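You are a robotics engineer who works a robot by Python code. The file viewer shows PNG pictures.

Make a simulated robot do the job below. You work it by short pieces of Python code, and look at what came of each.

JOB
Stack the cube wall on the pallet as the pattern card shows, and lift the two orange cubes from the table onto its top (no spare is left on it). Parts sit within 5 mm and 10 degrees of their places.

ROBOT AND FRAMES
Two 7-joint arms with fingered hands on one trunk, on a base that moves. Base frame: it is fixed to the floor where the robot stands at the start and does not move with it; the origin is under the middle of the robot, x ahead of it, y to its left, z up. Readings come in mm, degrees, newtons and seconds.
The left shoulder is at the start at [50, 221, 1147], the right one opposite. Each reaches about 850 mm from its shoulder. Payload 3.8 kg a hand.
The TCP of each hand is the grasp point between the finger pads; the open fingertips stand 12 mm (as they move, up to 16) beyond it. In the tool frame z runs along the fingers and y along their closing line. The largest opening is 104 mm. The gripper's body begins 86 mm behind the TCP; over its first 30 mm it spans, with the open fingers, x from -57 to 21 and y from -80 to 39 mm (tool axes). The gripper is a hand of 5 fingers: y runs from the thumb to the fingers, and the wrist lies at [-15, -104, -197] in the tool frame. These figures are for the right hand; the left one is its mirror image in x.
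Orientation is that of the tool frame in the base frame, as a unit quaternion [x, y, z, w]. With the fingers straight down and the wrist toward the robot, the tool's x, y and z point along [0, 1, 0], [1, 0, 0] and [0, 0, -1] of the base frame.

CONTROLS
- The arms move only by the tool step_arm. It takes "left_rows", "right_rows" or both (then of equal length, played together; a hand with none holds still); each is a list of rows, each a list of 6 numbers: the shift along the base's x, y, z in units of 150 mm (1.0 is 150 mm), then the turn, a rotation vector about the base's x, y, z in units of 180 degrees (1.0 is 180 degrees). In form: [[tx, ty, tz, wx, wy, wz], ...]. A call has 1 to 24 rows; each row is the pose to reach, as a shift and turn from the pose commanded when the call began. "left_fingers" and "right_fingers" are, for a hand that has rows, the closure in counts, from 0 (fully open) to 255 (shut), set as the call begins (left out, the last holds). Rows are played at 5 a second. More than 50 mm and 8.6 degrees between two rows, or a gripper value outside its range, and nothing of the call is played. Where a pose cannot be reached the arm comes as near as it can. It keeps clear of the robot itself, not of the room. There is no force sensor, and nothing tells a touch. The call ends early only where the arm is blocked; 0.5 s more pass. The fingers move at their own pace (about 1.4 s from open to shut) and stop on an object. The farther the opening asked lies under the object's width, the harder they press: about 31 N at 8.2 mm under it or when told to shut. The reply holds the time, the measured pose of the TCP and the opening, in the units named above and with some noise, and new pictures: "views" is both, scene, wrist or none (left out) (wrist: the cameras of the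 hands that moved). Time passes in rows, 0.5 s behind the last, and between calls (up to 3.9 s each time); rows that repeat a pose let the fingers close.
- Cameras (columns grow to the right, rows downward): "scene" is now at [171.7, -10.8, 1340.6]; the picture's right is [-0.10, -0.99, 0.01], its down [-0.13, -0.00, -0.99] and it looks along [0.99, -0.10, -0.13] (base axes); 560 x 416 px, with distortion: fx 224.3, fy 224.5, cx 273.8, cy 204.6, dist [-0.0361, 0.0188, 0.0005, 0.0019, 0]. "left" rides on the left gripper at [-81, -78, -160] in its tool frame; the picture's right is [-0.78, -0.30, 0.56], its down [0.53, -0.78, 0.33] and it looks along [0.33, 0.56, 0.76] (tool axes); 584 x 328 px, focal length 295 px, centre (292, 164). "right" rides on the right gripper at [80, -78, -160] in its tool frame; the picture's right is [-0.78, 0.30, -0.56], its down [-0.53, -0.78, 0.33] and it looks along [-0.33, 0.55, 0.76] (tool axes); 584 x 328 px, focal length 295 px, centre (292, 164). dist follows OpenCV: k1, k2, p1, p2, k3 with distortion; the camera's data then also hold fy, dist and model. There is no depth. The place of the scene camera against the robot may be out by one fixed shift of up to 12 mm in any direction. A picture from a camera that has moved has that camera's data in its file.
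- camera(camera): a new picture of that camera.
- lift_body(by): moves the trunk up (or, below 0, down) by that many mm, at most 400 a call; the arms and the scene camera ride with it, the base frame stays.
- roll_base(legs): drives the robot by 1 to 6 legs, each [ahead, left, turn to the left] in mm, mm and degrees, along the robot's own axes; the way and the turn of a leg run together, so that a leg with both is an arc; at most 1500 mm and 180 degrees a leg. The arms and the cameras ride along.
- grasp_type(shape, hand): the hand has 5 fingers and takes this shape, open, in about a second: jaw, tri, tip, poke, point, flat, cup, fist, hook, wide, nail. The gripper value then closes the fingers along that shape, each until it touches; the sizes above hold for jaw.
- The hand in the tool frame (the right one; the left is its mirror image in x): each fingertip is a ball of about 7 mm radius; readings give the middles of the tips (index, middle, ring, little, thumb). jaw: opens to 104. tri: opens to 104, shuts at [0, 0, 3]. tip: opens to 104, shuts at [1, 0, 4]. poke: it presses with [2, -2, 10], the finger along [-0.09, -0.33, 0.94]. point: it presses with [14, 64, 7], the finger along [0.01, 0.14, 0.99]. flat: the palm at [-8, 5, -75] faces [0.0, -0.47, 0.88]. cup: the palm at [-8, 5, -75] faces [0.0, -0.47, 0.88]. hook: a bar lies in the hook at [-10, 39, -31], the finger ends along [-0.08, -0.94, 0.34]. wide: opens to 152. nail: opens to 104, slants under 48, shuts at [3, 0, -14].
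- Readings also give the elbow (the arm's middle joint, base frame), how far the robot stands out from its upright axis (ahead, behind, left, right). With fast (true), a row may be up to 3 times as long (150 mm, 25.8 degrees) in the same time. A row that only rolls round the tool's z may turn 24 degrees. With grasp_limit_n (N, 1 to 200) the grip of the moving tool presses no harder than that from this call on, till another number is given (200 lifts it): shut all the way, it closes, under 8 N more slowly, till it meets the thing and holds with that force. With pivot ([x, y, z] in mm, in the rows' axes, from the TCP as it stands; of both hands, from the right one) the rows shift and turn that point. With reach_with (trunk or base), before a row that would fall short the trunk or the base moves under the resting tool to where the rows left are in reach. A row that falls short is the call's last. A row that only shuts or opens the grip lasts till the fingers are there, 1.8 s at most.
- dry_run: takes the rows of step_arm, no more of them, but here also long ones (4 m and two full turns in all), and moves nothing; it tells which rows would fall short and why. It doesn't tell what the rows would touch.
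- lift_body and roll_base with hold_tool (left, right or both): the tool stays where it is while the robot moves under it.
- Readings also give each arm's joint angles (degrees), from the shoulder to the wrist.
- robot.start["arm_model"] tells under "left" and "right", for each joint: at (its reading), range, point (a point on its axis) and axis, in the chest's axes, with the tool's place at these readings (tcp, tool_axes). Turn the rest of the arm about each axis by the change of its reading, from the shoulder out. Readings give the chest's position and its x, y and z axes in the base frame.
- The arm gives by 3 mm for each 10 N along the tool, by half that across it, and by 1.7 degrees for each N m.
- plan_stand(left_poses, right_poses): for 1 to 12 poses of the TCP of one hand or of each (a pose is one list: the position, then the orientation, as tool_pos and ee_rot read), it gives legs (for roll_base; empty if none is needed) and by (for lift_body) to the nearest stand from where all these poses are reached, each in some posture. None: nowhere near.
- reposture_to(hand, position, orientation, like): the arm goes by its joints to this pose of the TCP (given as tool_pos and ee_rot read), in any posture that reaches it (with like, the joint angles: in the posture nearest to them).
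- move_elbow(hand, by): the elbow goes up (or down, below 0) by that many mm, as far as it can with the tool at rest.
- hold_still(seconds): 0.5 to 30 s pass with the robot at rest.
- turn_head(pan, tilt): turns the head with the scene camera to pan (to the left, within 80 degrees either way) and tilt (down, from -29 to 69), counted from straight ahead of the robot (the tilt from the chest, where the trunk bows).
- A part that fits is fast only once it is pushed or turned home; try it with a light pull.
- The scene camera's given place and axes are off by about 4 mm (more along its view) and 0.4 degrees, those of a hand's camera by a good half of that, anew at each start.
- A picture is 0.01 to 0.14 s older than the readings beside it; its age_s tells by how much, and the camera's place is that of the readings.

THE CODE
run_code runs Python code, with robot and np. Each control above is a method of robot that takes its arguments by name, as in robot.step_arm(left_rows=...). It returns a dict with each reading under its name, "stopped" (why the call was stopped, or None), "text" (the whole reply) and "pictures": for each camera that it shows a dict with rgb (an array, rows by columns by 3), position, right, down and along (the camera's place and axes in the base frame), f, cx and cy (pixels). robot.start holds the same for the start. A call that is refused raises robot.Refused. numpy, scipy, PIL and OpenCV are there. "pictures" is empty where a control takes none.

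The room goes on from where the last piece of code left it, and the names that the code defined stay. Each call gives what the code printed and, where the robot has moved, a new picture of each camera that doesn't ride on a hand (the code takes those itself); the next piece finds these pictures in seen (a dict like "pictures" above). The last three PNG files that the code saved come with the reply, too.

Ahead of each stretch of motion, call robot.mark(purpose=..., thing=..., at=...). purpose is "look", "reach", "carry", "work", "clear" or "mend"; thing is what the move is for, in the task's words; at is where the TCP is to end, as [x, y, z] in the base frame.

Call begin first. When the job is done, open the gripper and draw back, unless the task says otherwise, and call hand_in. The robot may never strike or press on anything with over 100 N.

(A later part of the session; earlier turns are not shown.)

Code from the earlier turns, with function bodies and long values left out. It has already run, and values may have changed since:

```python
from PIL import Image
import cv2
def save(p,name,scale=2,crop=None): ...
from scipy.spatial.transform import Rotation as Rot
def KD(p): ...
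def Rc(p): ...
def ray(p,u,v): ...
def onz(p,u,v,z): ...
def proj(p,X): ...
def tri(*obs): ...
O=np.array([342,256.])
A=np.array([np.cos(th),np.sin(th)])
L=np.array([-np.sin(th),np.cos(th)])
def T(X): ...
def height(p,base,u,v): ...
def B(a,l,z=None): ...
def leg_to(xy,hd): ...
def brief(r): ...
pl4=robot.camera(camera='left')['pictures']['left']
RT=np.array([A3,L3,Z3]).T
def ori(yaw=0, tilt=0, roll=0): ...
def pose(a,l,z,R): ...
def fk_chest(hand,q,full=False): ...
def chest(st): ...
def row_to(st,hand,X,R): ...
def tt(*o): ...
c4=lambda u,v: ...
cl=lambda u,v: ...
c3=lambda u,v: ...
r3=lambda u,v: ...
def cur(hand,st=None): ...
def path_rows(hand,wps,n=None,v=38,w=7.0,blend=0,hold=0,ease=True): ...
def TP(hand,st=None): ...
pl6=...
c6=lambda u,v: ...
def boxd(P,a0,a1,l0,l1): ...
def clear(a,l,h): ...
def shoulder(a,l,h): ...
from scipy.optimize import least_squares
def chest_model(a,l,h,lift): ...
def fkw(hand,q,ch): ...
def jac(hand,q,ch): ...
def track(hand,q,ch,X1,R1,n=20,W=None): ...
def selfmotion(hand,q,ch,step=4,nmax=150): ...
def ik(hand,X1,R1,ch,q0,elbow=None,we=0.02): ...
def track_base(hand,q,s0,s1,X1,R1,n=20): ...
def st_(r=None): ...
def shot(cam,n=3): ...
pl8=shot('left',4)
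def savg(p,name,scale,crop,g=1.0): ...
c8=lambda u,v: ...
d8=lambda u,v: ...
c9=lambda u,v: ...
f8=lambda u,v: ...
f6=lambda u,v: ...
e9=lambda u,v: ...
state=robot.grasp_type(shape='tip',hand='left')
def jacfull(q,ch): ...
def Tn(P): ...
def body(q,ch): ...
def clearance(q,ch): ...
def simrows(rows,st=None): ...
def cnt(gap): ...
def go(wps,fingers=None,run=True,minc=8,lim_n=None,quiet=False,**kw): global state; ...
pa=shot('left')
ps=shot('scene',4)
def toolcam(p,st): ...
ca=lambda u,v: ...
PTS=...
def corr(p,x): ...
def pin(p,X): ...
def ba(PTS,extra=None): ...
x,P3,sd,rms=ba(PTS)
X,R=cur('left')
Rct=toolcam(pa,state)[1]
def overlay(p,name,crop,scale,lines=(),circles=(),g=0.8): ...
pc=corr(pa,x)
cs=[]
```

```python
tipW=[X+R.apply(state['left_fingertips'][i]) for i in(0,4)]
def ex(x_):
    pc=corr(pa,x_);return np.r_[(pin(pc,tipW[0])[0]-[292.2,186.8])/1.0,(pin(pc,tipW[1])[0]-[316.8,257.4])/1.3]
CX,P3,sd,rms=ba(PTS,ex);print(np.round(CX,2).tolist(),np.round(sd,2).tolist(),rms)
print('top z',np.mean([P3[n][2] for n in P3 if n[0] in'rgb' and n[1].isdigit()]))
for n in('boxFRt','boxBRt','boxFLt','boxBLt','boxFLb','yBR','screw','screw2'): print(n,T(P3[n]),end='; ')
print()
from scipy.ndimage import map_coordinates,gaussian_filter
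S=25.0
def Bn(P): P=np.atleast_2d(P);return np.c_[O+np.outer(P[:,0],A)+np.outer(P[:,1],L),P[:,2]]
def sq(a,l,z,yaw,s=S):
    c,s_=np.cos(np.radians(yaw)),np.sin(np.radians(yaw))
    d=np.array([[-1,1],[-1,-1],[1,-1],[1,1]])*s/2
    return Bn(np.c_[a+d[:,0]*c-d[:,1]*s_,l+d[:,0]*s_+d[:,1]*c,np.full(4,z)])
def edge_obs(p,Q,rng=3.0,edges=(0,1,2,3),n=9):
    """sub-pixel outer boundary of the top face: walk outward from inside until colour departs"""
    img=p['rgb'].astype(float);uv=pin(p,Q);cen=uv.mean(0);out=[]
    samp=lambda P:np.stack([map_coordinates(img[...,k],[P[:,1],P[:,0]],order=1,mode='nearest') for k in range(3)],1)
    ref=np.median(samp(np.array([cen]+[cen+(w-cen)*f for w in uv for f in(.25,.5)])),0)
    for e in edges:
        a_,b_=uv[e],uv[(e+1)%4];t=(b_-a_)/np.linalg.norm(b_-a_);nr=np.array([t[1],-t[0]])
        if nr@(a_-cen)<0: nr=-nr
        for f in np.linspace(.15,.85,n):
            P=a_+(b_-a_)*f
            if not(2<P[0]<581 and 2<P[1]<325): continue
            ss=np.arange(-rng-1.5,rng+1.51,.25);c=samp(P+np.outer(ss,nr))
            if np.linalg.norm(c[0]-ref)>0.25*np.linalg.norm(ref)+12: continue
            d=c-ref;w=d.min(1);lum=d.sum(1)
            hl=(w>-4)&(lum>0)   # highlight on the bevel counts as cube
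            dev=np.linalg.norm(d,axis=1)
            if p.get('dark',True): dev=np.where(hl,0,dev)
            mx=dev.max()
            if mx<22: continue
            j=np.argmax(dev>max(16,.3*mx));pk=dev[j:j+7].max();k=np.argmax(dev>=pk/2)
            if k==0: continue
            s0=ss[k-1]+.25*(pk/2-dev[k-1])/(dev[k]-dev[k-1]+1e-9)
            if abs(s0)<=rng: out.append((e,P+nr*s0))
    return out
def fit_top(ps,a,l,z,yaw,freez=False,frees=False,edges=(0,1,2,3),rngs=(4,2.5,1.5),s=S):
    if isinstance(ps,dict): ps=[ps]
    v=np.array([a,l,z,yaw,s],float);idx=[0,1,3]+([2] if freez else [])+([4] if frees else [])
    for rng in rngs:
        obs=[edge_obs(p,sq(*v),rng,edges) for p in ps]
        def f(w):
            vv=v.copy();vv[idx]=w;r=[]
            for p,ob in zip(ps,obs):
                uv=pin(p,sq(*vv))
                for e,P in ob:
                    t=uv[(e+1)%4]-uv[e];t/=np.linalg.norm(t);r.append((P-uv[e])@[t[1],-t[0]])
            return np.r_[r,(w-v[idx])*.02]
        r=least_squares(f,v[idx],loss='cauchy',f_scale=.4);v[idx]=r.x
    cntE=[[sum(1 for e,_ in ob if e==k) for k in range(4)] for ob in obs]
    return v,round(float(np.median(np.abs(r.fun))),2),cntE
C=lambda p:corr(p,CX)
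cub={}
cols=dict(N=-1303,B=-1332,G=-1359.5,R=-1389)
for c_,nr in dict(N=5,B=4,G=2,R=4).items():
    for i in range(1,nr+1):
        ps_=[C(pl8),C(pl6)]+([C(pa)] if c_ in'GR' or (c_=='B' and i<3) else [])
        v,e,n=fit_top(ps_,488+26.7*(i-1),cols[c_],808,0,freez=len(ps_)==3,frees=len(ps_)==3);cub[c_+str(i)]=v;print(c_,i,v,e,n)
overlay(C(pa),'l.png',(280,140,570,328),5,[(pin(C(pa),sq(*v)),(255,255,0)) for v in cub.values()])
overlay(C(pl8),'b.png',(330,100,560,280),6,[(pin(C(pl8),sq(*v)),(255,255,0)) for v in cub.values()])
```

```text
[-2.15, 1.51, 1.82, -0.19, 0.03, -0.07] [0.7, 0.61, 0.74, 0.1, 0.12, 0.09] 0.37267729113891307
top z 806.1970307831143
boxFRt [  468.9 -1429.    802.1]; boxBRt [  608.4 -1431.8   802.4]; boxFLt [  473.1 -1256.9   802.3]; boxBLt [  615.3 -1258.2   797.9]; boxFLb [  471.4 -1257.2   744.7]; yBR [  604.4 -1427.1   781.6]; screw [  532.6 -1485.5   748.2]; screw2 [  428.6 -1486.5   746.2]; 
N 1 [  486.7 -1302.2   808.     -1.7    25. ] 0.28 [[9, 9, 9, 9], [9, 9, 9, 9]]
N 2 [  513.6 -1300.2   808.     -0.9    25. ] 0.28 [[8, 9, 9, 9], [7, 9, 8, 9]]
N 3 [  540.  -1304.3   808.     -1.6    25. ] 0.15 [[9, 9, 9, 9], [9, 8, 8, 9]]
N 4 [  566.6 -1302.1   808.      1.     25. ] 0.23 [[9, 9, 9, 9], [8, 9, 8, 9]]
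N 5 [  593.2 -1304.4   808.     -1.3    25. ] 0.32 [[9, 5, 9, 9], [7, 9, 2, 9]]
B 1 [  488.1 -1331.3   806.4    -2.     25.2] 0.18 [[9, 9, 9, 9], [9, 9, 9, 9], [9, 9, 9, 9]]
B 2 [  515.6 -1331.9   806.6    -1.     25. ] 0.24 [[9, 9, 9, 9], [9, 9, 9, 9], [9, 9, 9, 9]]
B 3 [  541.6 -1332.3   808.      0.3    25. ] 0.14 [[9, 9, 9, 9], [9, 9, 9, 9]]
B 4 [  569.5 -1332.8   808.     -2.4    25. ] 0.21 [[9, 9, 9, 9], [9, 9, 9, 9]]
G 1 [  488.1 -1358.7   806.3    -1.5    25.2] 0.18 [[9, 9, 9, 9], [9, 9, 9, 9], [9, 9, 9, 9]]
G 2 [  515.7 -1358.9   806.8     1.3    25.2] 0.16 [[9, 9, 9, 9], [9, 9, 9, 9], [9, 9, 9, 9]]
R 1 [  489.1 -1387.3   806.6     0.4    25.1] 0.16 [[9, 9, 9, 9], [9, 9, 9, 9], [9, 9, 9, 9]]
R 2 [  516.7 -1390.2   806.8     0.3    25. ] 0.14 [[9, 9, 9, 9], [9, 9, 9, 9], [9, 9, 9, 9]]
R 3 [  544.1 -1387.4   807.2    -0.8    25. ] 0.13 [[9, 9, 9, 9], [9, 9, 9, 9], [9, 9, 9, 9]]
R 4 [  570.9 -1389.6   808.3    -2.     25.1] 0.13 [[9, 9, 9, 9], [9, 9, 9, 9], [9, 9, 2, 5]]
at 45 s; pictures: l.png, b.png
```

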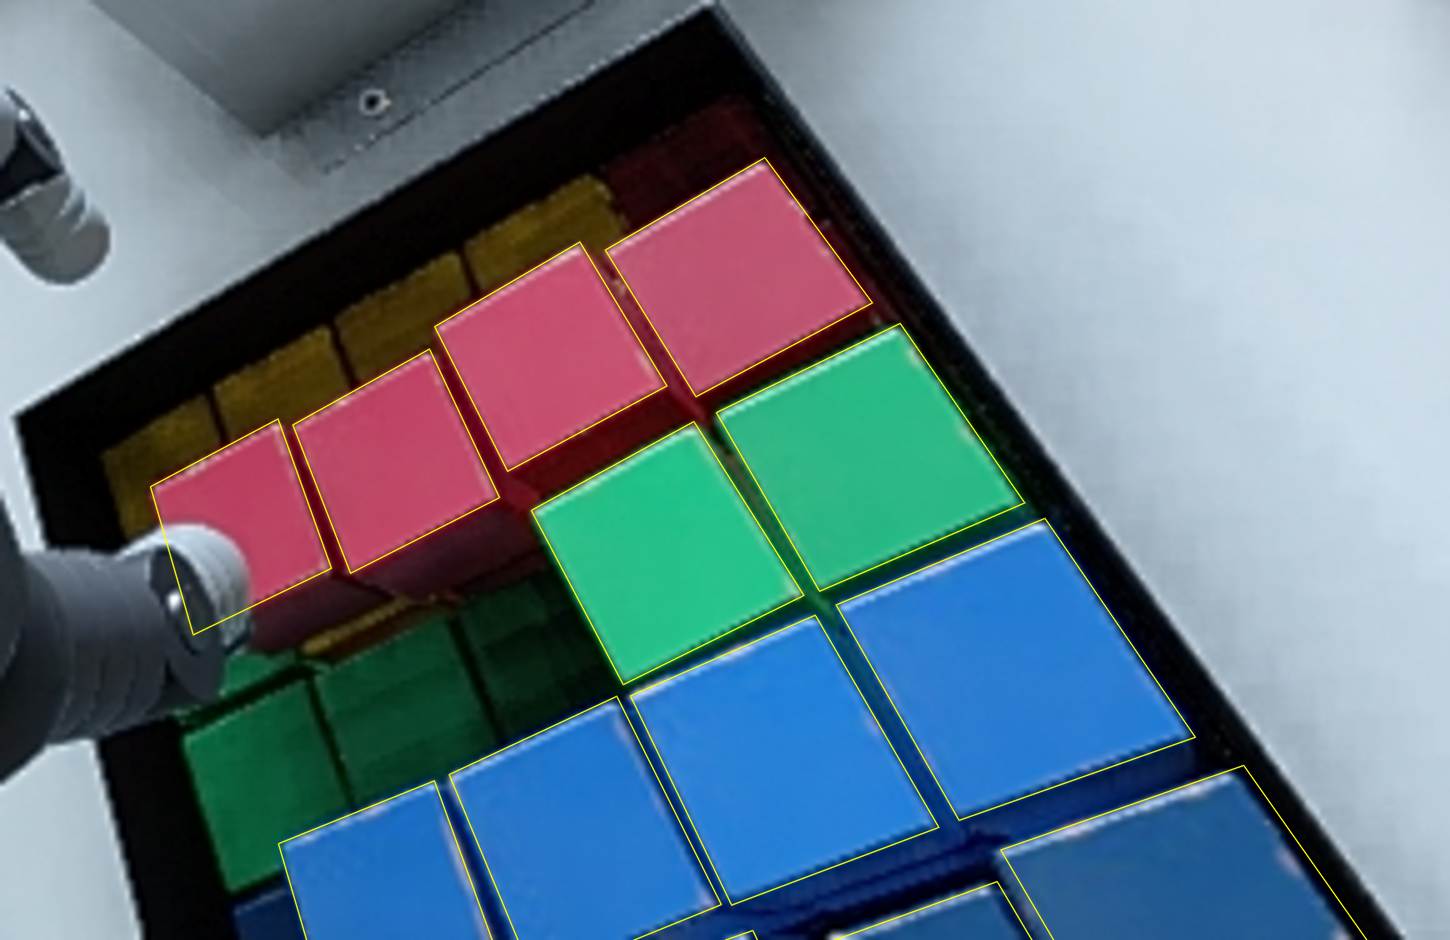

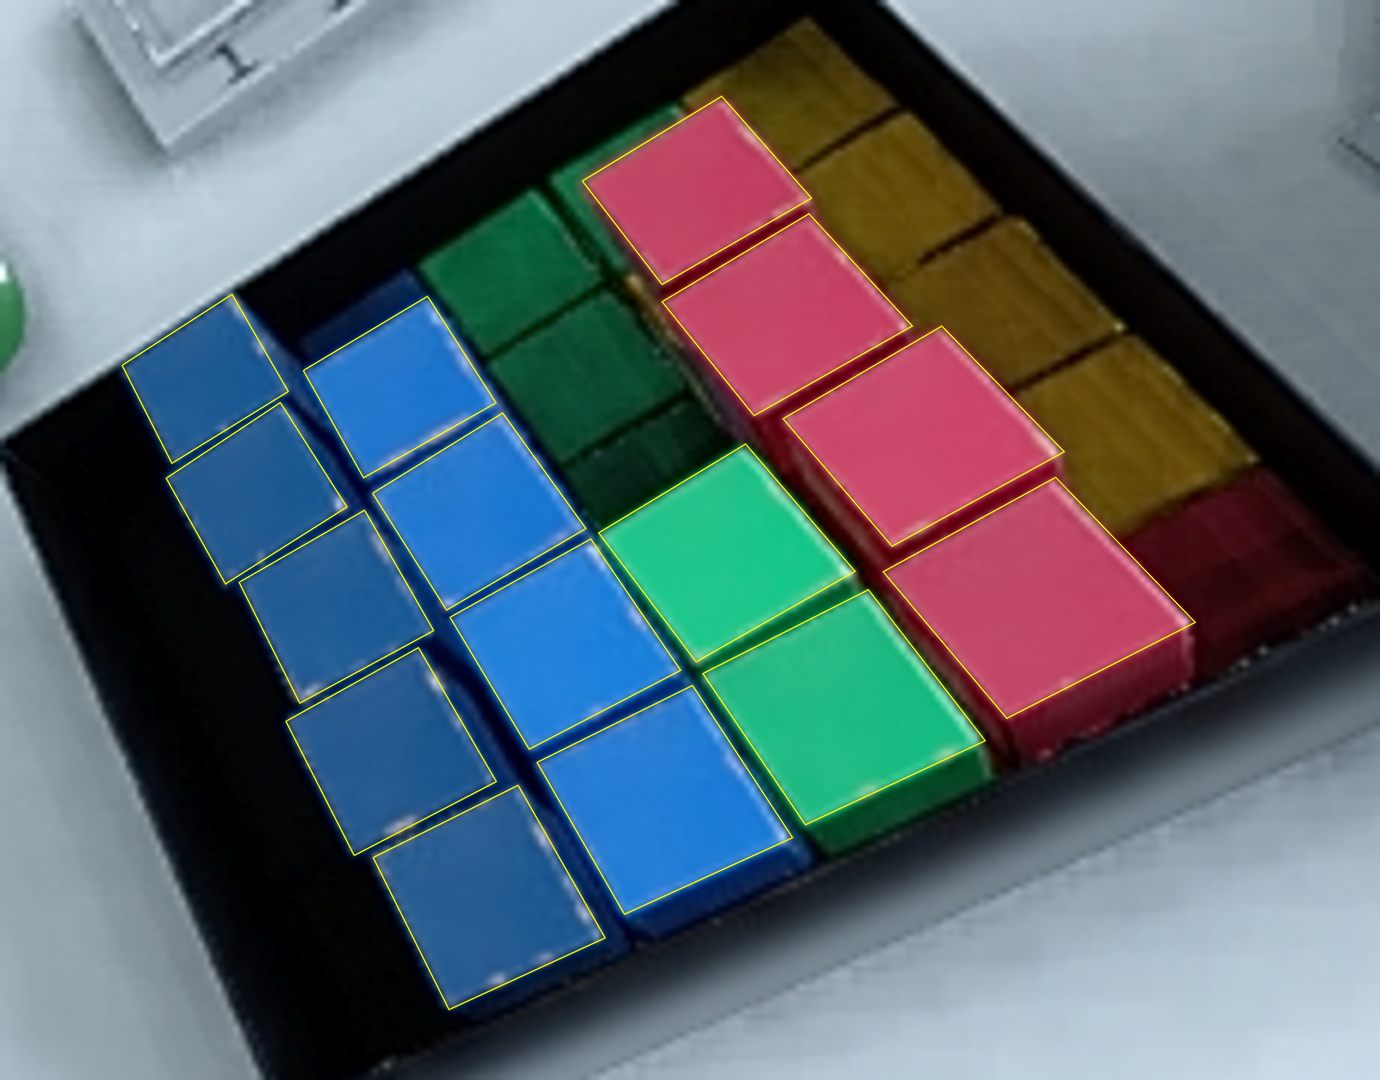

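```python
r=robot.camera(camera='left');print(list(r.keys()))
if 'left_tool_pos' in r: print(TP('left',r))
ZC=806.7
for k in list(cub):
    ps_=[C(pl8),C(pl6)]+([C(pa)] if k[0] in'GR' or k in('B1','B2') else [])
    cub[k]=fit_top(ps_,cub[k][0],cub[k][1],ZC,cub[k][3])[0]
a,l,_,yw,_=cub['R4'];print(cub['R4'])
Rp=ori(-90+yw,5,0)
go([(B(a,l,828),Rp),(B(a,l,ZC-4.3),Rp)],fingers=cnt(34),v=18,blend=10)
pb=shot('left');savg(pb,'l.png',5,(230,130,450,328),0.8)
```

```text
['stopped', 'text', 'taken', 'pictures']
[  571.7 -1390.    806.7    -2.     25. ]
rows 5 clear [(16, 'head', 'wrist'), (17, 'box', 'hand'), (41, 'neck', 'wrist')] q [101.  82. -73.  70. 119. -67. -53.] lim 42
stopped None | t 46.9 | TCP [  570.1 -1391.6   802.2] gap 32.5 | q [100.  82. -72.  70. 118. -67. -52.] elbow [  337. -1061.   961.] | base [ -188.3 -1185.2] -56.5 trunk [-73.0, 383.0]
   err [-1.6 -1.5 -0.2] rot err [0.  0.1 0.6] tips [0.4, 24.5, 4.1] [-0.5, -26.1, 2.2]
at 47 s; pictures: scene, l.png
```

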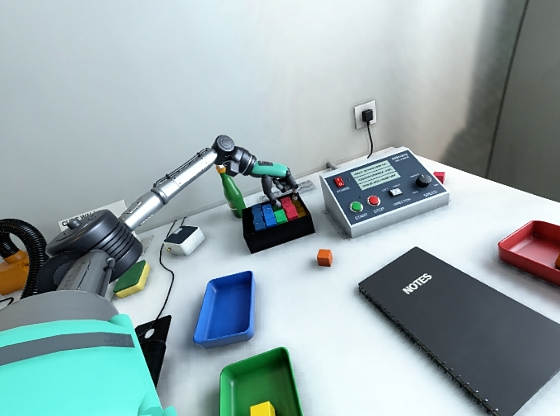

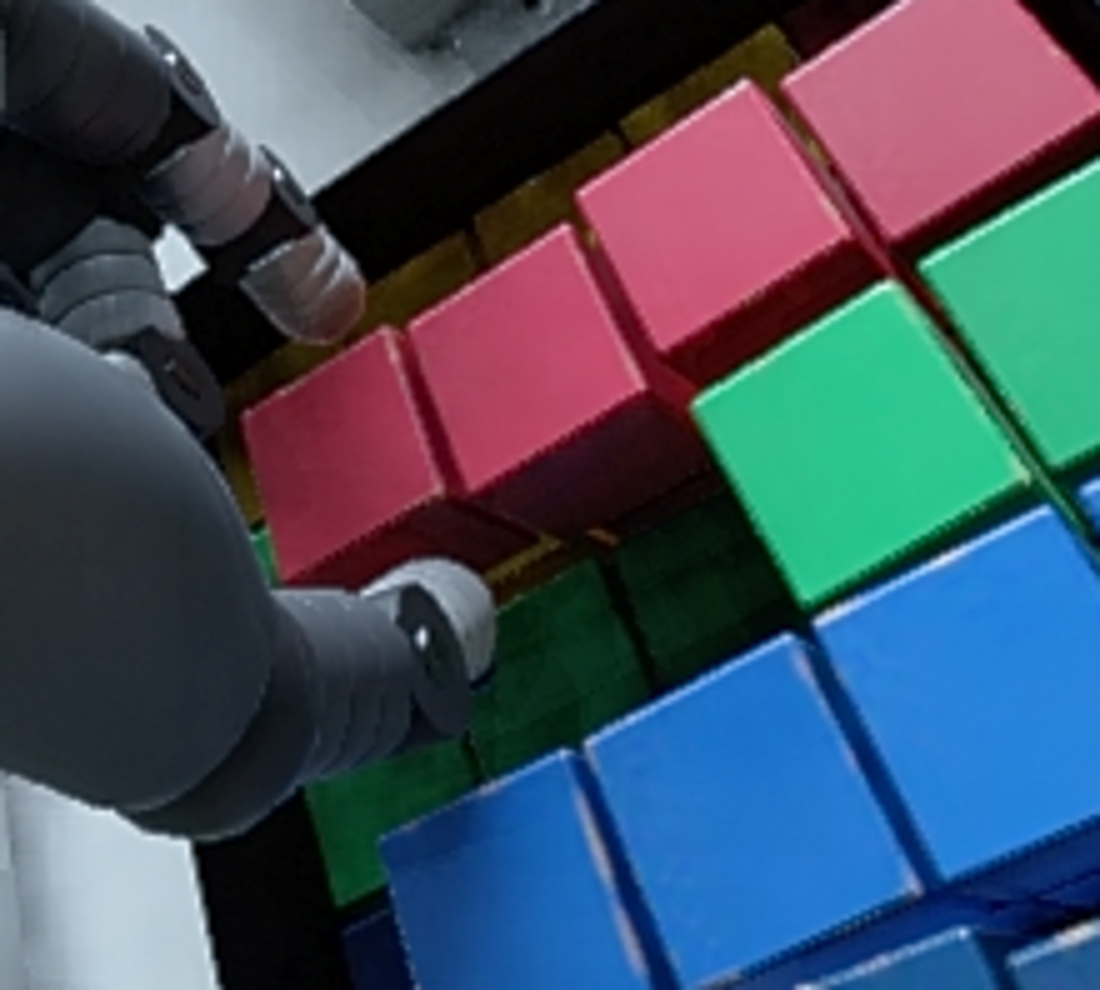

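```python
for k in('R4','R3','R2','G2'):
    print(k,fit_top(C(pb),*cub[k][:4]),fit_top([C(pb),C(pl8),C(pa)],*cub[k][:4],freez=True)[0],cub[k])
def grip(c=255,n=8):
    global state
    state=robot.step_arm(left_rows=[[0]*6],left_fingers=c,grasp_limit_n=n);st_();print('   tips',state['left_fingertips'][0],state['left_fingertips'][4])
grip(255,9)
pc_=shot('left');savg(pc_,'l.png',5,(230,130,450,328),0.8)
```

```text
R4 (array([  571.3, -1389. ,   806.7,    -2.4,    25. ]), 0.2, [[6, 8, 5, 9]]) [  572.2 -1390.    805.1    -2.1    25. ] [  571.7 -1390.    806.7    -2.     25. ]
R3 (array([  544.6, -1386.6,   806.7,    -0.2,    25. ]), 0.3, [[9, 9, 8, 9]]) [  545.1 -1387.8   804.5    -0.5    25. ] [  544.3 -1387.5   806.7    -0.8    25. ]
R2 (array([  517.3, -1389.2,   806.7,    -1. ,    25. ]), 0.6, [[9, 9, 9, 9]]) [  517.3 -1390.5   804.6     0.2    25. ] [  516.7 -1390.3   806.7     0.3    25. ]
G2 (array([  516.2, -1358.4,   806.7,     1.8,    25. ]), 0.37, [[9, 9, 9, 9]]) [  516.5 -1359.2   804.3     1.6    25. ] [  515.8 -1359.    806.7     1.4    25. ]
stopped None | t 48.2 | TCP [  570.9 -1390.2   800.9] gap 20.6 | q [100.  82. -72.  70. 118. -67. -52.] elbow [  337. -1061.   961.] | base [ -188.3 -1185.2] -56.5 trunk [-73.0, 383.0]
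   tips [-1.1, 17.5, 4.6] [-0.4, -17.3, 3.4]
at 48 s; pictures: scene, l.png
```

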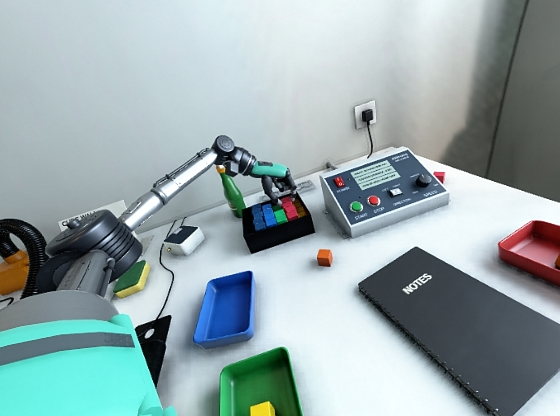

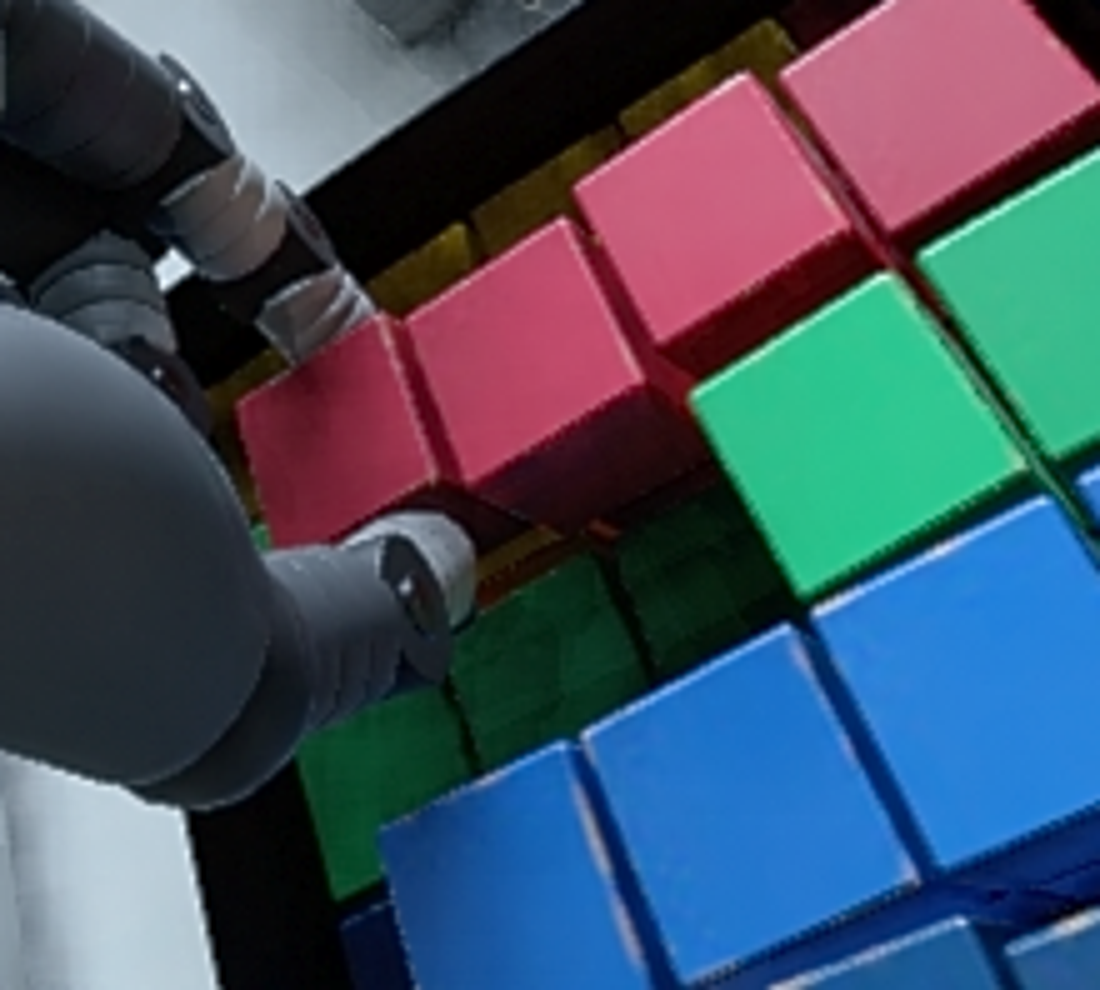

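```python
Cc=lambda o:(C(o[0]),o[1],o[2])
bk=[(105,742),(237,652),(377,557),(517,450),(660,335),(815,218),(975,95)];fr=[(172,840),(310,738),(450,638),(597,528),(755,418),(915,300),(1102,172)]
for z in(753,756):
    print(np.array([T(onz(*Cc(d8(*p)),z))[:2] for p in bk]).T);print(np.array([T(onz(*Cc(d8(*p)),z))[:2] for p in fr]).T)
Rq=ori(0,5,0)
robot.mark(purpose='carry',thing='red cube to pocket 2',at=B(730,-1369,775).tolist())
X,R=cur('left');a,l,z=T(X)
go([(B(a,l,z+42),R),(B(660,-1378,850),ori(-35,5,0)),(B(728,-1369,815),Rq),(B(728,-1369,795),Rq)],blend=14,v=30)
pd=shot('left');save(pd,'l.png',2.5)
```

```text
[[  749.2   747.1   744.9   745.3   746.8   746.9   747.4]
 [-1326.  -1355.6 -1385.6 -1415.6 -1445.6 -1476.  -1506.2]]
[[  717.3   717.5   717.1   717.6   716.5   716.8   715.2]
 [-1326.4 -1356.9 -1386.1 -1416.1 -1445.9 -1475.5 -1507.1]]
[[  746.1   744.1   741.9   742.2   743.8   743.9   744.4]
 [-1326.2 -1355.6 -1385.3 -1415.  -1444.8 -1474.8 -1504.8]]
[[  714.5   714.7   714.3   714.8   713.8   714.    712.5]
 [-1326.6 -1356.8 -1385.8 -1415.4 -1445.  -1474.3 -1505.7]]
rows 17 clear [(19, 'head', 'wrist'), (31, 'box', 'hand'), (39, 'bottle', 'hand')] q [106.  65. -78.  53.  53. -66.  50.] lim 42
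stopped None | t 52.1 | TCP [  729.6 -1369.6   795. ] gap 20.6 | q [109.  64. -81.  52.  54. -65.  50.] elbow [  350. -1151.   964.] | base [ -188.3 -1185.2] -56.5 trunk [-73.0, 383.0]
   err [ 1.6 -0.6  0. ] rot err [ 0.6  0.4 -0.2] tips [-1.1, 17.5, 4.6] [-0.4, -17.3, 3.4]
at 52 s; pictures: scene, l.png
```

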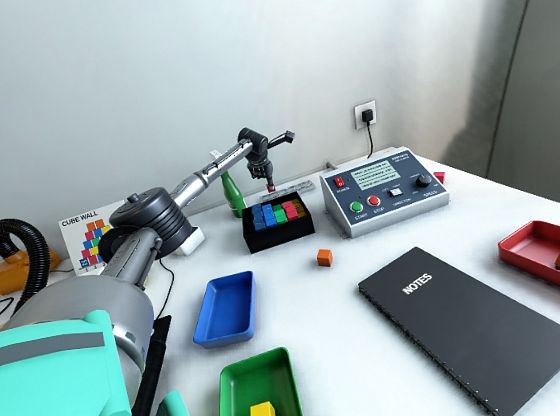

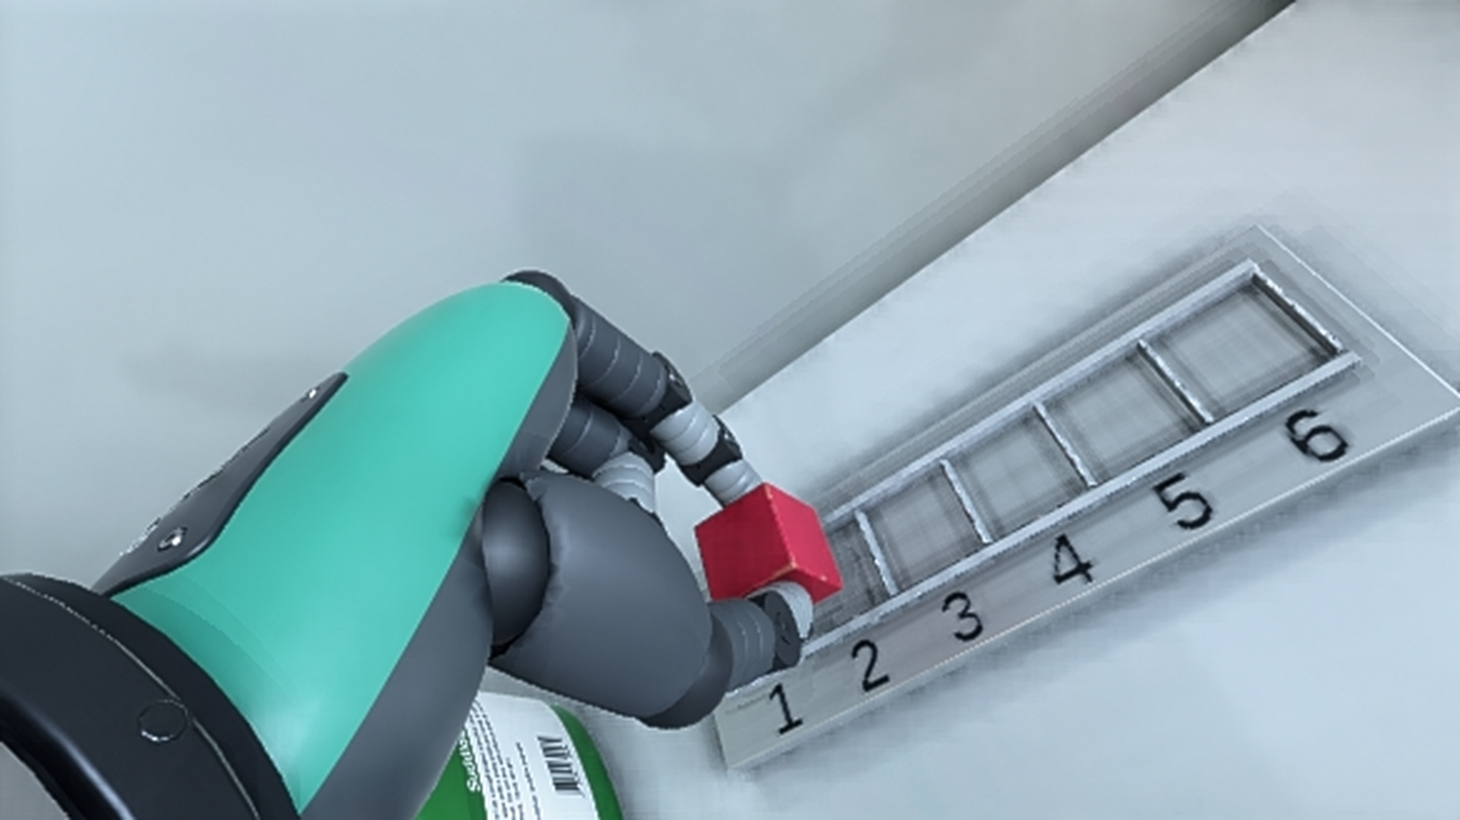

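```python
pd=shot('left',6)
savg(pd,'l.png',6,(330,80,584,260),1.0)
savg(pd,'b.png',12,(268,180,368,280),0.8)
```

```text
at 52 s; pictures: l.png, b.png
```

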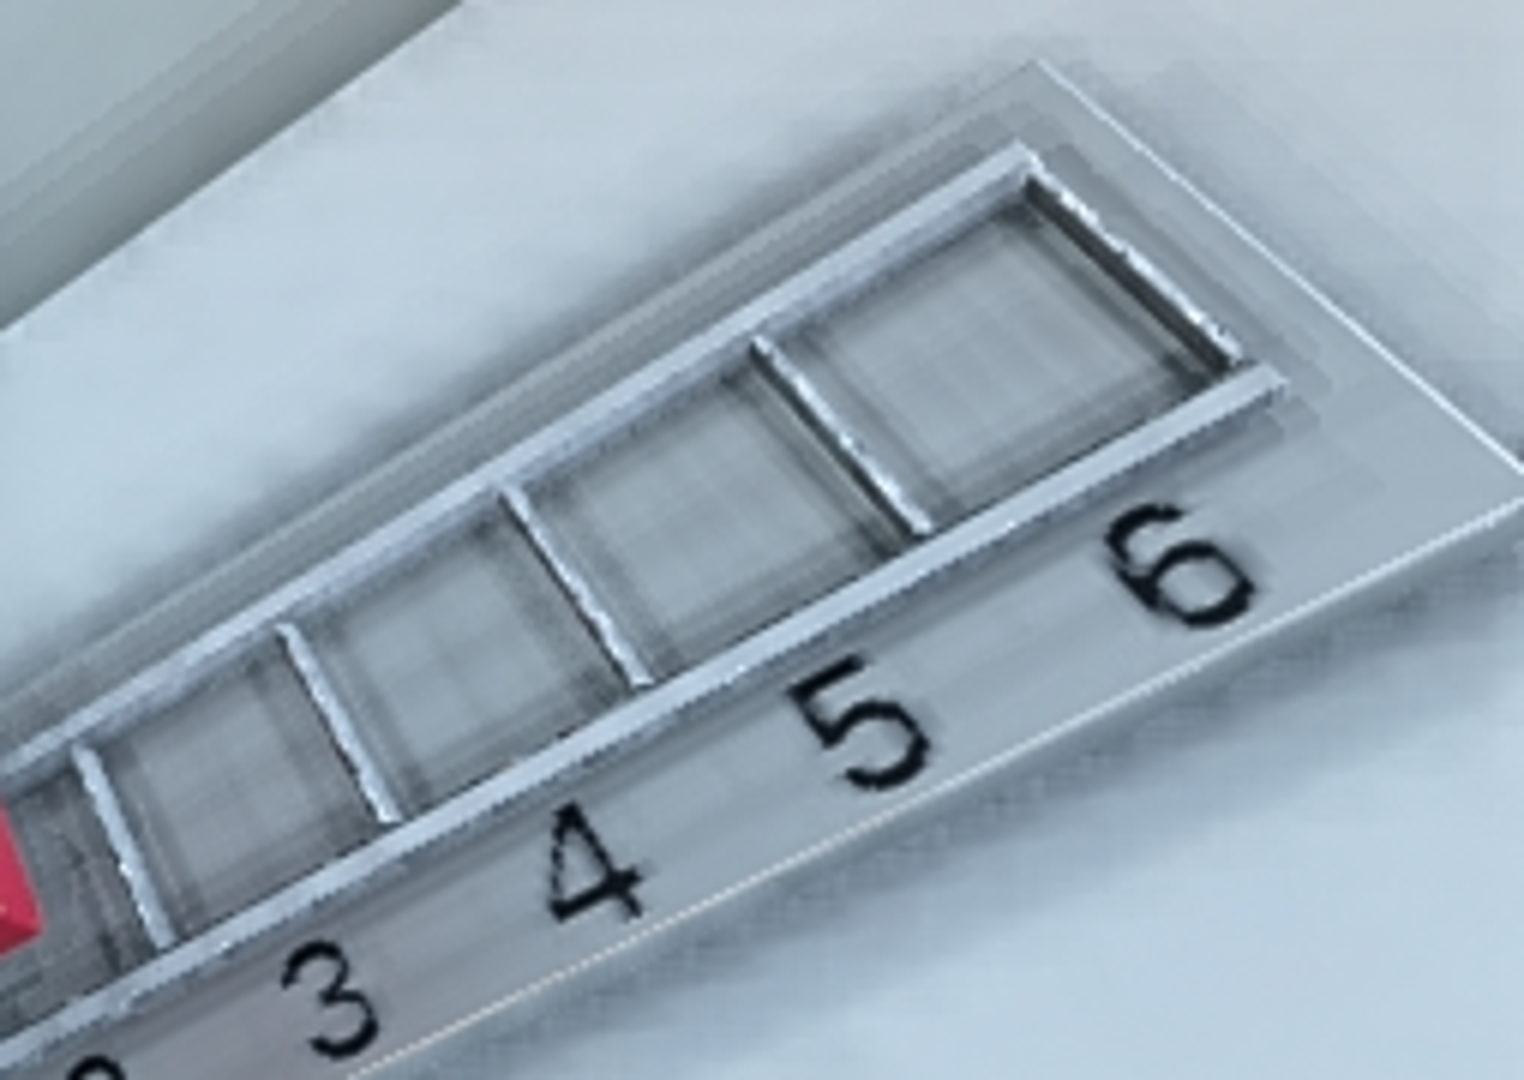

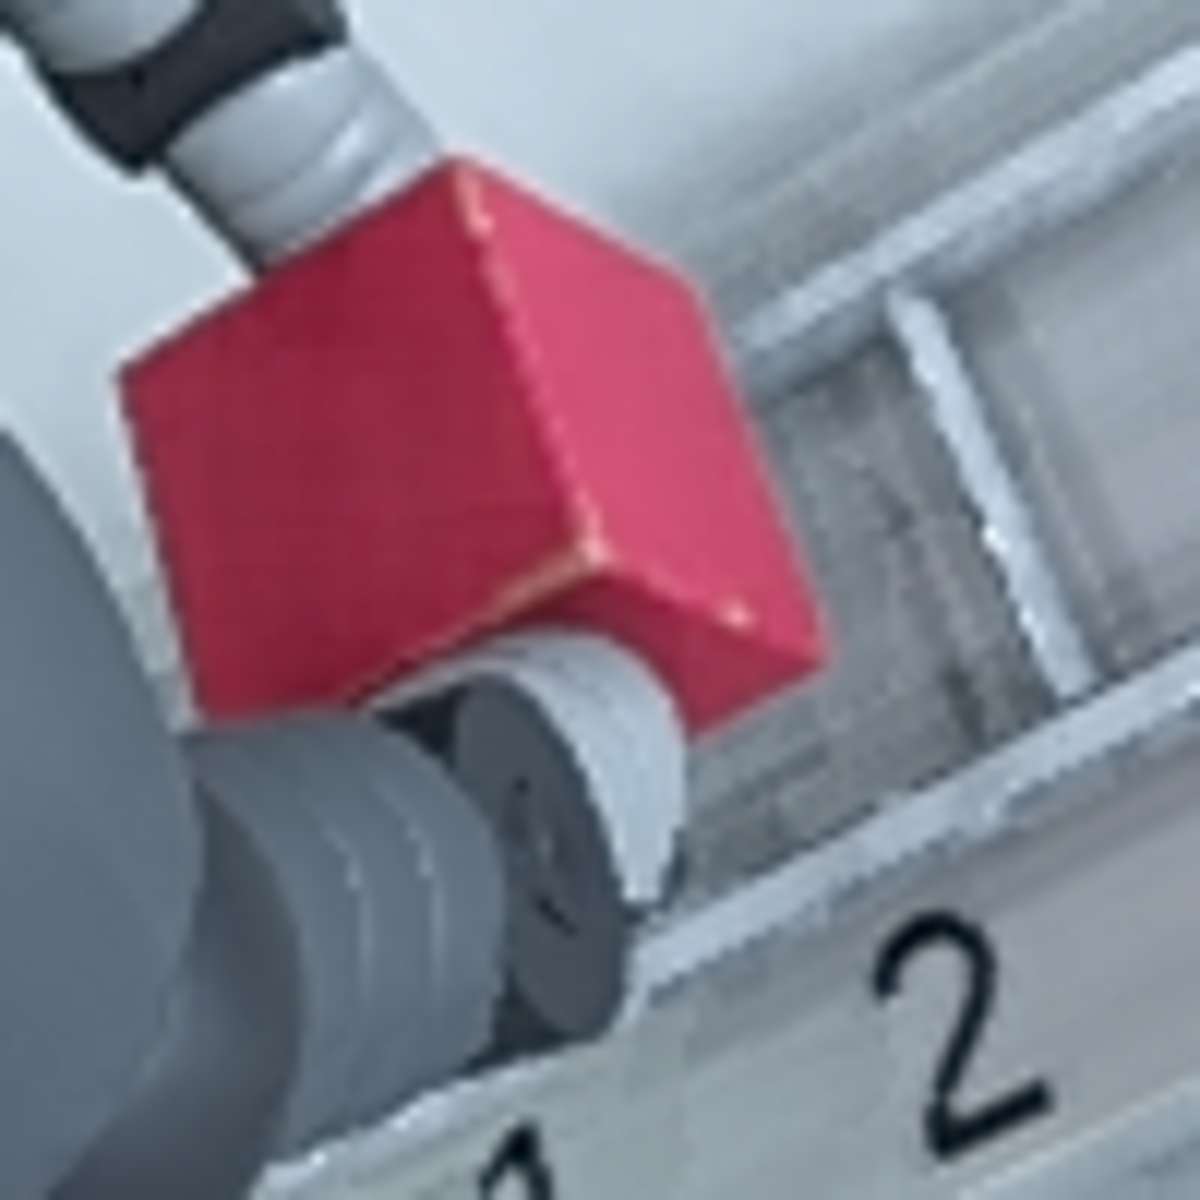

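```python
cd=lambda u,v:(pd,330+u/6-.5,80+v/6-.5)
ribs={}
for i,(b1,b2,f1,f2) in enumerate([((83,748),(378,557),(165,945),(443,630)),((285,628),(517,452),(393,820),(590,520)),((510,490),(660,337),(643,680),(748,410)),((762,340),(818,220),(923,527),(908,292)),((1038,168),(982,103),(1240,358),(1088,165))]):
    ribs['ribB%d'%(i+2)]=[cd(*b1),d8(*b2)];ribs['ribF%d'%(i+2)]=[cd(*f1),d8(*f2)]
ribs['plBR']=[cd(1040,60),d8(985,47)];ribs['frFR']=[cd(1288,382),d8(1103,172)]
ribs['dig3']=[cd(330,1000),d8(557,636)];ribs['dig6']=[cd(1192,592),d8(1057,290)];ribs['dig4']=[cd(620,885),d8(733,525)]
cb=lambda u,v:(pb,230+u/5-.5,130+v/5-.5)
for n,uv in dict(r4FR=(388,324),r4BR=(242,413),r4FL=(446,494),r3FR=(571,222),r3BR=(407,328),r3BL=(469,497),r3FL=(649,388),r2FR=(746,76),r2BR=(576,195),r2BL=(664,354),r2FL=(855,234),r1BR=(782,82),r1BL=(893,246),g2FR=(892,279),g2BR=(690,404),g2BL=(805,606),g2FL=(1032,482),g1BR=(917,266),b4BR=(380,843)).items():
    PTS[n]=PTS[n]+[cb(*uv)]
PTS.update(ribs)
CX2,P3,sd,rms=ba(PTS,ex);print(np.round(CX,2).tolist(),np.round(CX2,2).tolist(),np.round(sd,2).tolist(),rms)
print('top z',np.mean([P3[n][2] for n in P3 if n[0] in'rgb' and n[1].isdigit()]))
for n in ribs: print(n,T(P3[n]))
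for n in('boxFRt','boxBRt','boxFLb','yBR','screw','screw2'): print(n,T(P3[n]),end='; ')
def cube_corners(c,Rm,s=S):
    return np.array([c+Rm@(np.array([i,j,k])*s/2) for i in(-1,1) for j in(-1,1) for k in(-1,1)])
# held cube: table-axes corners (a,l,z signs)
cdd=lambda u,v:np.array([268+u/12-.5,180+v/12-.5])
obs={(1,1,1):cdd(115,373),(1,-1,1):cdd(455,150),(-1,-1,1):cdd(595,550),(1,-1,-1):cdd(695,272),(-1,-1,-1):cdd(835,660)}
for cx in(CX,CX2):
  pcx=corr(pd,cx)
  def f(v):
    Rm=RT@Rot.from_rotvec(np.radians(v[3:])).as_matrix();c=B(*v[:3])
    return np.concatenate([pin(pcx,c+Rm@(np.array(k)*12.35))[0]-uv for k,uv in obs.items()])
  r=least_squares(f,[729,-1369,790,0,0,0]);print('\nheld',r.x,r.fun,'TCP',TP('left'))
```

```text
[-2.15, 1.51, 1.82, -0.19, 0.03, -0.07] [-2.35, 0.25, 1.61, 0.04, -0.11, -0.28] [0.63, 0.54, 0.75, 0.07, 0.06, 0.07] 0.394854130321062
top z 803.7438468117199
ribB2 [  748.6 -1386.3   747.6]
ribF2 [  719.  -1386.7   751.2]
ribB3 [  748.4 -1416.4   747.5]
ribF3 [  719.  -1417.    751.3]
ribB4 [  748.5 -1447.2   748. ]
ribF4 [  719.9 -1447.3   749.5]
ribB5 [  748.3 -1478.1   747.8]
ribF5 [  720.  -1477.7   749. ]
ribB6 [  751.2 -1510.5   743.5]
ribF6 [  719.5 -1508.3   749.1]
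plBR [  763.6 -1519.1   741.8]
frFR [  714.9 -1509.1   750.2]
dig3 [  706.  -1400.5   746.8]
dig6 [  702.8 -1491.7   747.2]
dig4 [  703.1 -1433.6   746.1]
boxFRt [  468.4 -1429.7   800.4]; boxBRt [  609.1 -1432.9   800.1]; boxFLb [  470.8 -1257.1   743.1]; yBR [  605.3 -1428.3   778.6]; screw [  532.5 -1486.8   745.4]; screw2 [  427.9 -1487.4   744. ]; 
held [  730.1 -1369.8   786.1    -1.1    -0.8    -0.8] [-0.1 -0.2  0.  -0.1 -0.1  0.3 -0.1  0.4  0.2 -0.4] TCP [  729.6 -1369.6   795. ]

held [  730.2 -1370.3   786.5    -1.     -0.5    -0.9] [-0.1 -0.2  0.  -0.1 -0.1  0.3 -0.1  0.4  0.2 -0.4] TCP [  729.6 -1369.6   795. ]
at 52 s; pictures: none, as the robot has not moved
```

```python
def line_obs(p,X0,X1,rng=2.5,n=9,f0=.15,f1=.85):
    img=p['rgb'].astype(float).mean(2);a_,b_=pin(p,[X0,X1]);t=(b_-a_)/np.linalg.norm(b_-a_);nr=np.array([t[1],-t[0]]);out=[]
    for f in np.linspace(f0,f1,n):
        P=a_+(b_-a_)*f
        if not(4<P[0]<579 and 4<P[1]<323): continue
        ss=np.arange(-rng-2,rng+2.01,.2)
        c=np.mean([map_coordinates(img,(P+t*k+np.outer(ss,nr)).T[::-1],order=1) for k in(-1,0,1)],0)
        m=np.abs(ss)<=rng;j=np.argmax(np.where(m,c,-1));lo=max(c[:j+1].min(),c[j:].min())
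        if c[j]-lo<10: continue
        th_=(c[j]+lo)/2;i0=j;i1=j
        while i0>0 and c[i0]>th_: i0-=1
        while i1<len(c)-1 and c[i1]>th_: i1+=1
        out.append(P+nr*(ss[i0]+ss[i1])/2)
    return out
def pal_lines(v):
    ac,lc,z,yw,pt,w=v;c,s_=np.cos(np.radians(yw)),np.sin(np.radians(yw))
    W=lambda da,dl:B(ac+da*c-dl*s_,lc+da*s_+dl*c,z)
    Ls={('c',i):(W(-w/2,(3-i)*pt),W(w/2,(3-i)*pt)) for i in range(7)}
    for i in range(6):
        Ls[('f',i)]=(W(-w/2,(3-i)*pt),W(-w/2,(2-i)*pt));Ls[('b',i)]=(W(w/2,(3-i)*pt),W(w/2,(2-i)*pt))
    return Ls
def ldist(uv,P):
    t=uv[1]-uv[0];t=t/np.linalg.norm(t);return (np.array(P)-uv[0])@[t[1],-t[0]]
def fit_pal(p,v,keys,idx=(0,1,2,3,5)):
    v=np.array(v,float);idx=list(idx)
    for rng in(4,2.5,2):
        Ls=pal_lines(v);ob={k:line_obs(p,*Ls[k],rng) for k in keys};ob={k:o for k,o in ob.items() if o}
        def f(w):
            vv=v.copy();vv[idx]=w;Ls=pal_lines(vv)
            return np.concatenate([ldist(pin(p,Ls[k]),o) for k,o in ob.items()]+[(w-v[idx])*.01])
        r=least_squares(f,v[idx],loss='cauchy',f_scale=.3);v[idx]=r.x
    return v,round(float(np.median(np.abs(r.fun))),2),ob
kd=[('c',i) for i in range(2,7)]+[(s_,i) for s_ in'fb' for i in range(2,6)]
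k8=[('c',i) for i in range(7)]+[(s_,i) for s_ in'fb' for i in range(6)]
for cx in(CX,CX2):
    vd,e,obd=fit_pal(corr(pd,cx),[732,-1416,752,0,30,30],kd);print('pd',vd,e)
    v8,e,ob8=fit_pal(corr(pl8,cx),[732,-1416,752,0,30,30],k8);print('pl8',v8,e)
    v6,e,ob6=fit_pal(corr(pl6,cx),[732,-1416,752,0,30,30],k8);print('pl6',v6,e)
overlay(corr(pd,CX2),'l.png',(330,80,584,260),6,[(pin(corr(pd,CX2),l_),(255,0,0)) for l_ in pal_lines(vd).values()],g=1)
```

```text
pd [  732.4 -1417.    752.9    -0.2    30.     33.3] 0.1
pl8 [  732.7 -1416.3   753.1    -0.2    30.     32.7] 0.08
pl6 [  734.7 -1416.3   754.8    -0.2    30.     32.8] 0.08
pd [  732.2 -1417.4   753.1    -0.3    30.     33.2] 0.09
pl8 [  731.6 -1416.8   751.8    -0.4    30.     32.5] 0.08
pl6 [  733.4 -1417.    752.9    -0.4    30.     32.7] 0.06
at 52 s; pictures: l.png
```

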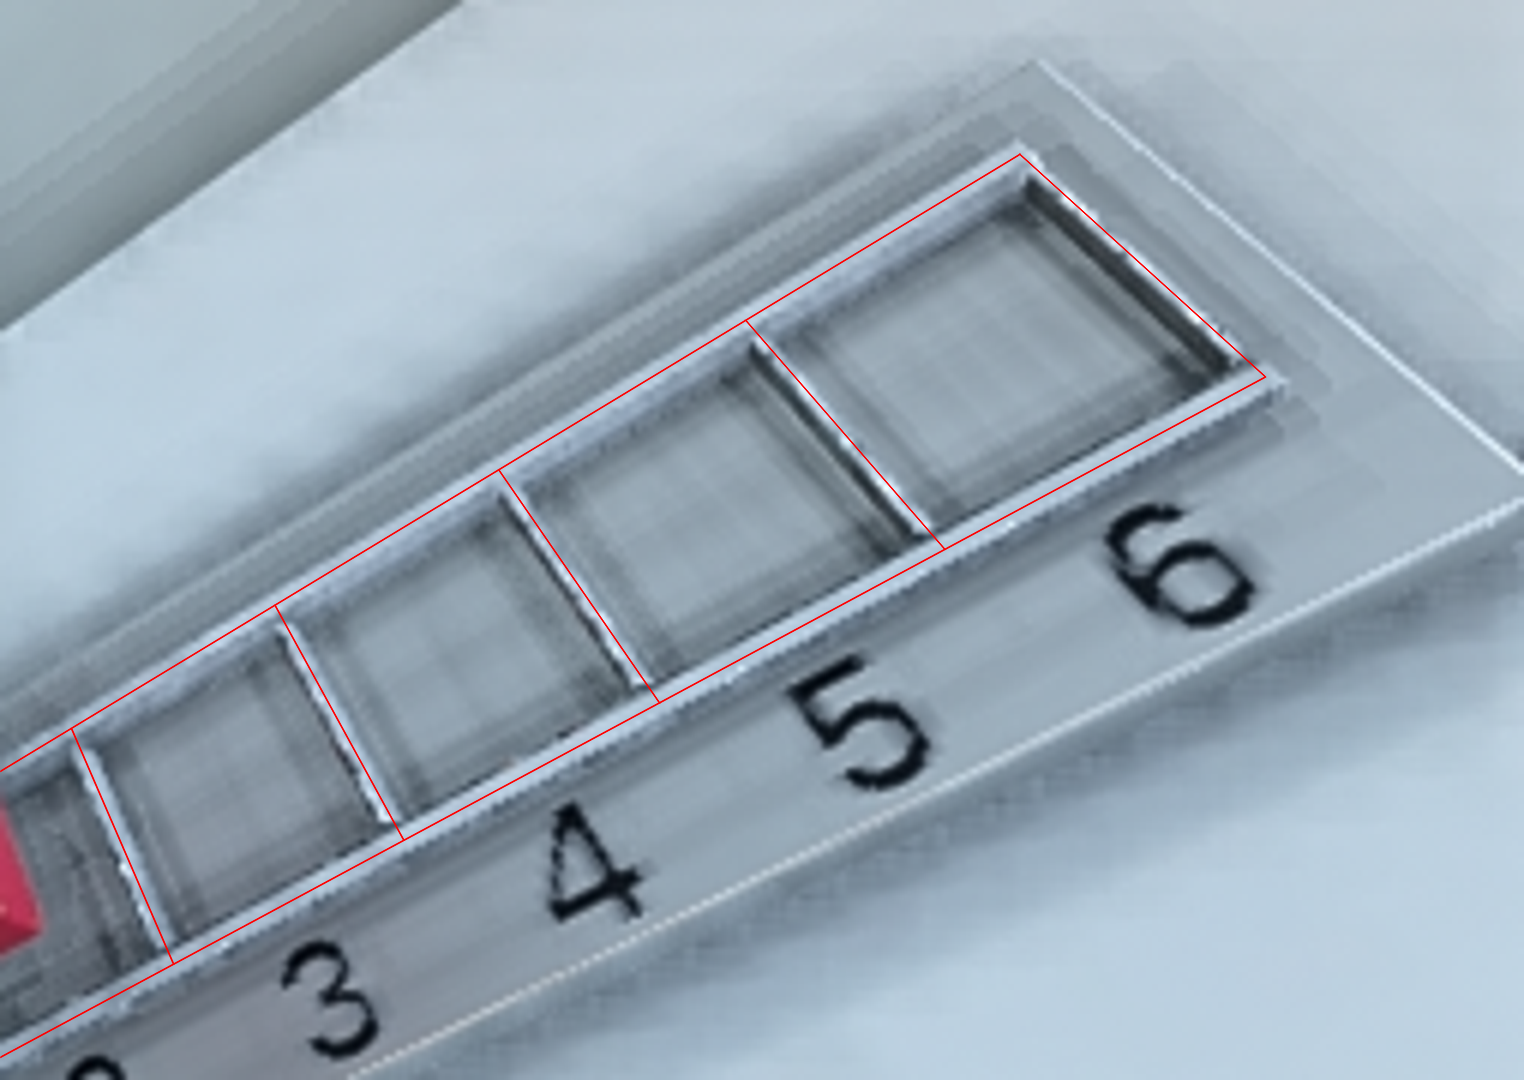

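```python
CX=CX2.copy();ZC=804.5
tc=[toolcam(pl8,dict(left_tool_pos=B(494.8,-1272.1,940.1),left_ee_rot=Rot.from_matrix(jac('left',[113,101,-62,120,64,-100,64],chest(state))[1]).as_quat()))]
print(toolcam(pd,state)[0],toolcam(pd,state)[1].round(4).tolist())
CAMP=np.array([-81,-77.9,-159.7]);CAMR=Rot.from_matrix(np.array([[-.775,-.297,.558],[.536,-.777,.331],[.335,.555,.761]])).as_matrix()
def tcp_of(p):
    Rm=Rot.from_matrix(Rc(p).T@CAMR);return np.array(p['position'])-Rm.apply(CAMP),Rm
for p in(pa,pb,pc_,pd): print(T(tcp_of(p)[0]))
PAL=np.array([732.3,-1417.1]);PYAW=-0.25;ZF=750.2
def slot(k,row=1):
    dl=(3.5-k)*30;return np.array([PAL[0]-dl*np.sin(np.radians(PYAW)),PAL[1]+dl,ZF+12.5+25*(row-1)])
def held_to(off,Rh,c,yaw=PYAW):
    """off,Rh: cube pose in the tool frame; gives TCP pose that puts it level at c (table coords)"""
    Rt=Rot.from_matrix(RT)*Rot.from_euler('z',yaw,degrees=True)*Rh.inv()
    return B(*c)-Rt.apply(off),Rt
X,R=cur('left');hc=r.x
off=R.inv().apply(B(*hc[:3])-X);Rh=R.inv()*Rot.from_matrix(RT)*Rot.from_rotvec(np.radians(hc[3:]));print(off)
Xt,Rt=held_to(off,Rh,slot(2));print(T(Xt))
go([(Xt+[0,0,12],Rt),(Xt+[0,0,4.5],Rt)],v=10)
pe=shot('left');print(T(tcp_of(pe)[0]));savg(pe,'l.png',8,(260,160,420,290),0.9)
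```

```text
[ -81.5  -78.1 -159.1] [[-0.7769, -0.2947, 0.5564], [0.5349, -0.7752, 0.3363], [0.3322, 0.5589, 0.7598]]
[  559.4 -1390.6   860.8]
[  571.3 -1391.4   801.5]
[  570.8 -1390.8   801.4]
[  730.1 -1370.6   794.5]
[-0.8 -0.1  8.5]
[  732.  -1371.5   771.2]
rows 4 clear [(40, 'bottle', 'hand'), (42, 'wall', 'hand'), (46, 'conv', 'elbow')] q [107.  62. -82.  49.  54. -64.  50.] lim 47
stopped None | t 53.3 | TCP [  731.4 -1371.1   777.2] gap 20.6 | q [107.  63. -82.  49.  54. -64.  50.] elbow [  352. -1158.   954.] | base [ -188.3 -1185.2] -56.5 trunk [-73.0, 383.0]
   err [-0.5  0.4  1.5] rot err [-0.4 -0.4  0. ] tips [-1.1, 17.5, 4.6] [-0.4, -17.3, 3.4]
[  731.9 -1372.4   776.6]
at 53 s; pictures: scene, l.png
```

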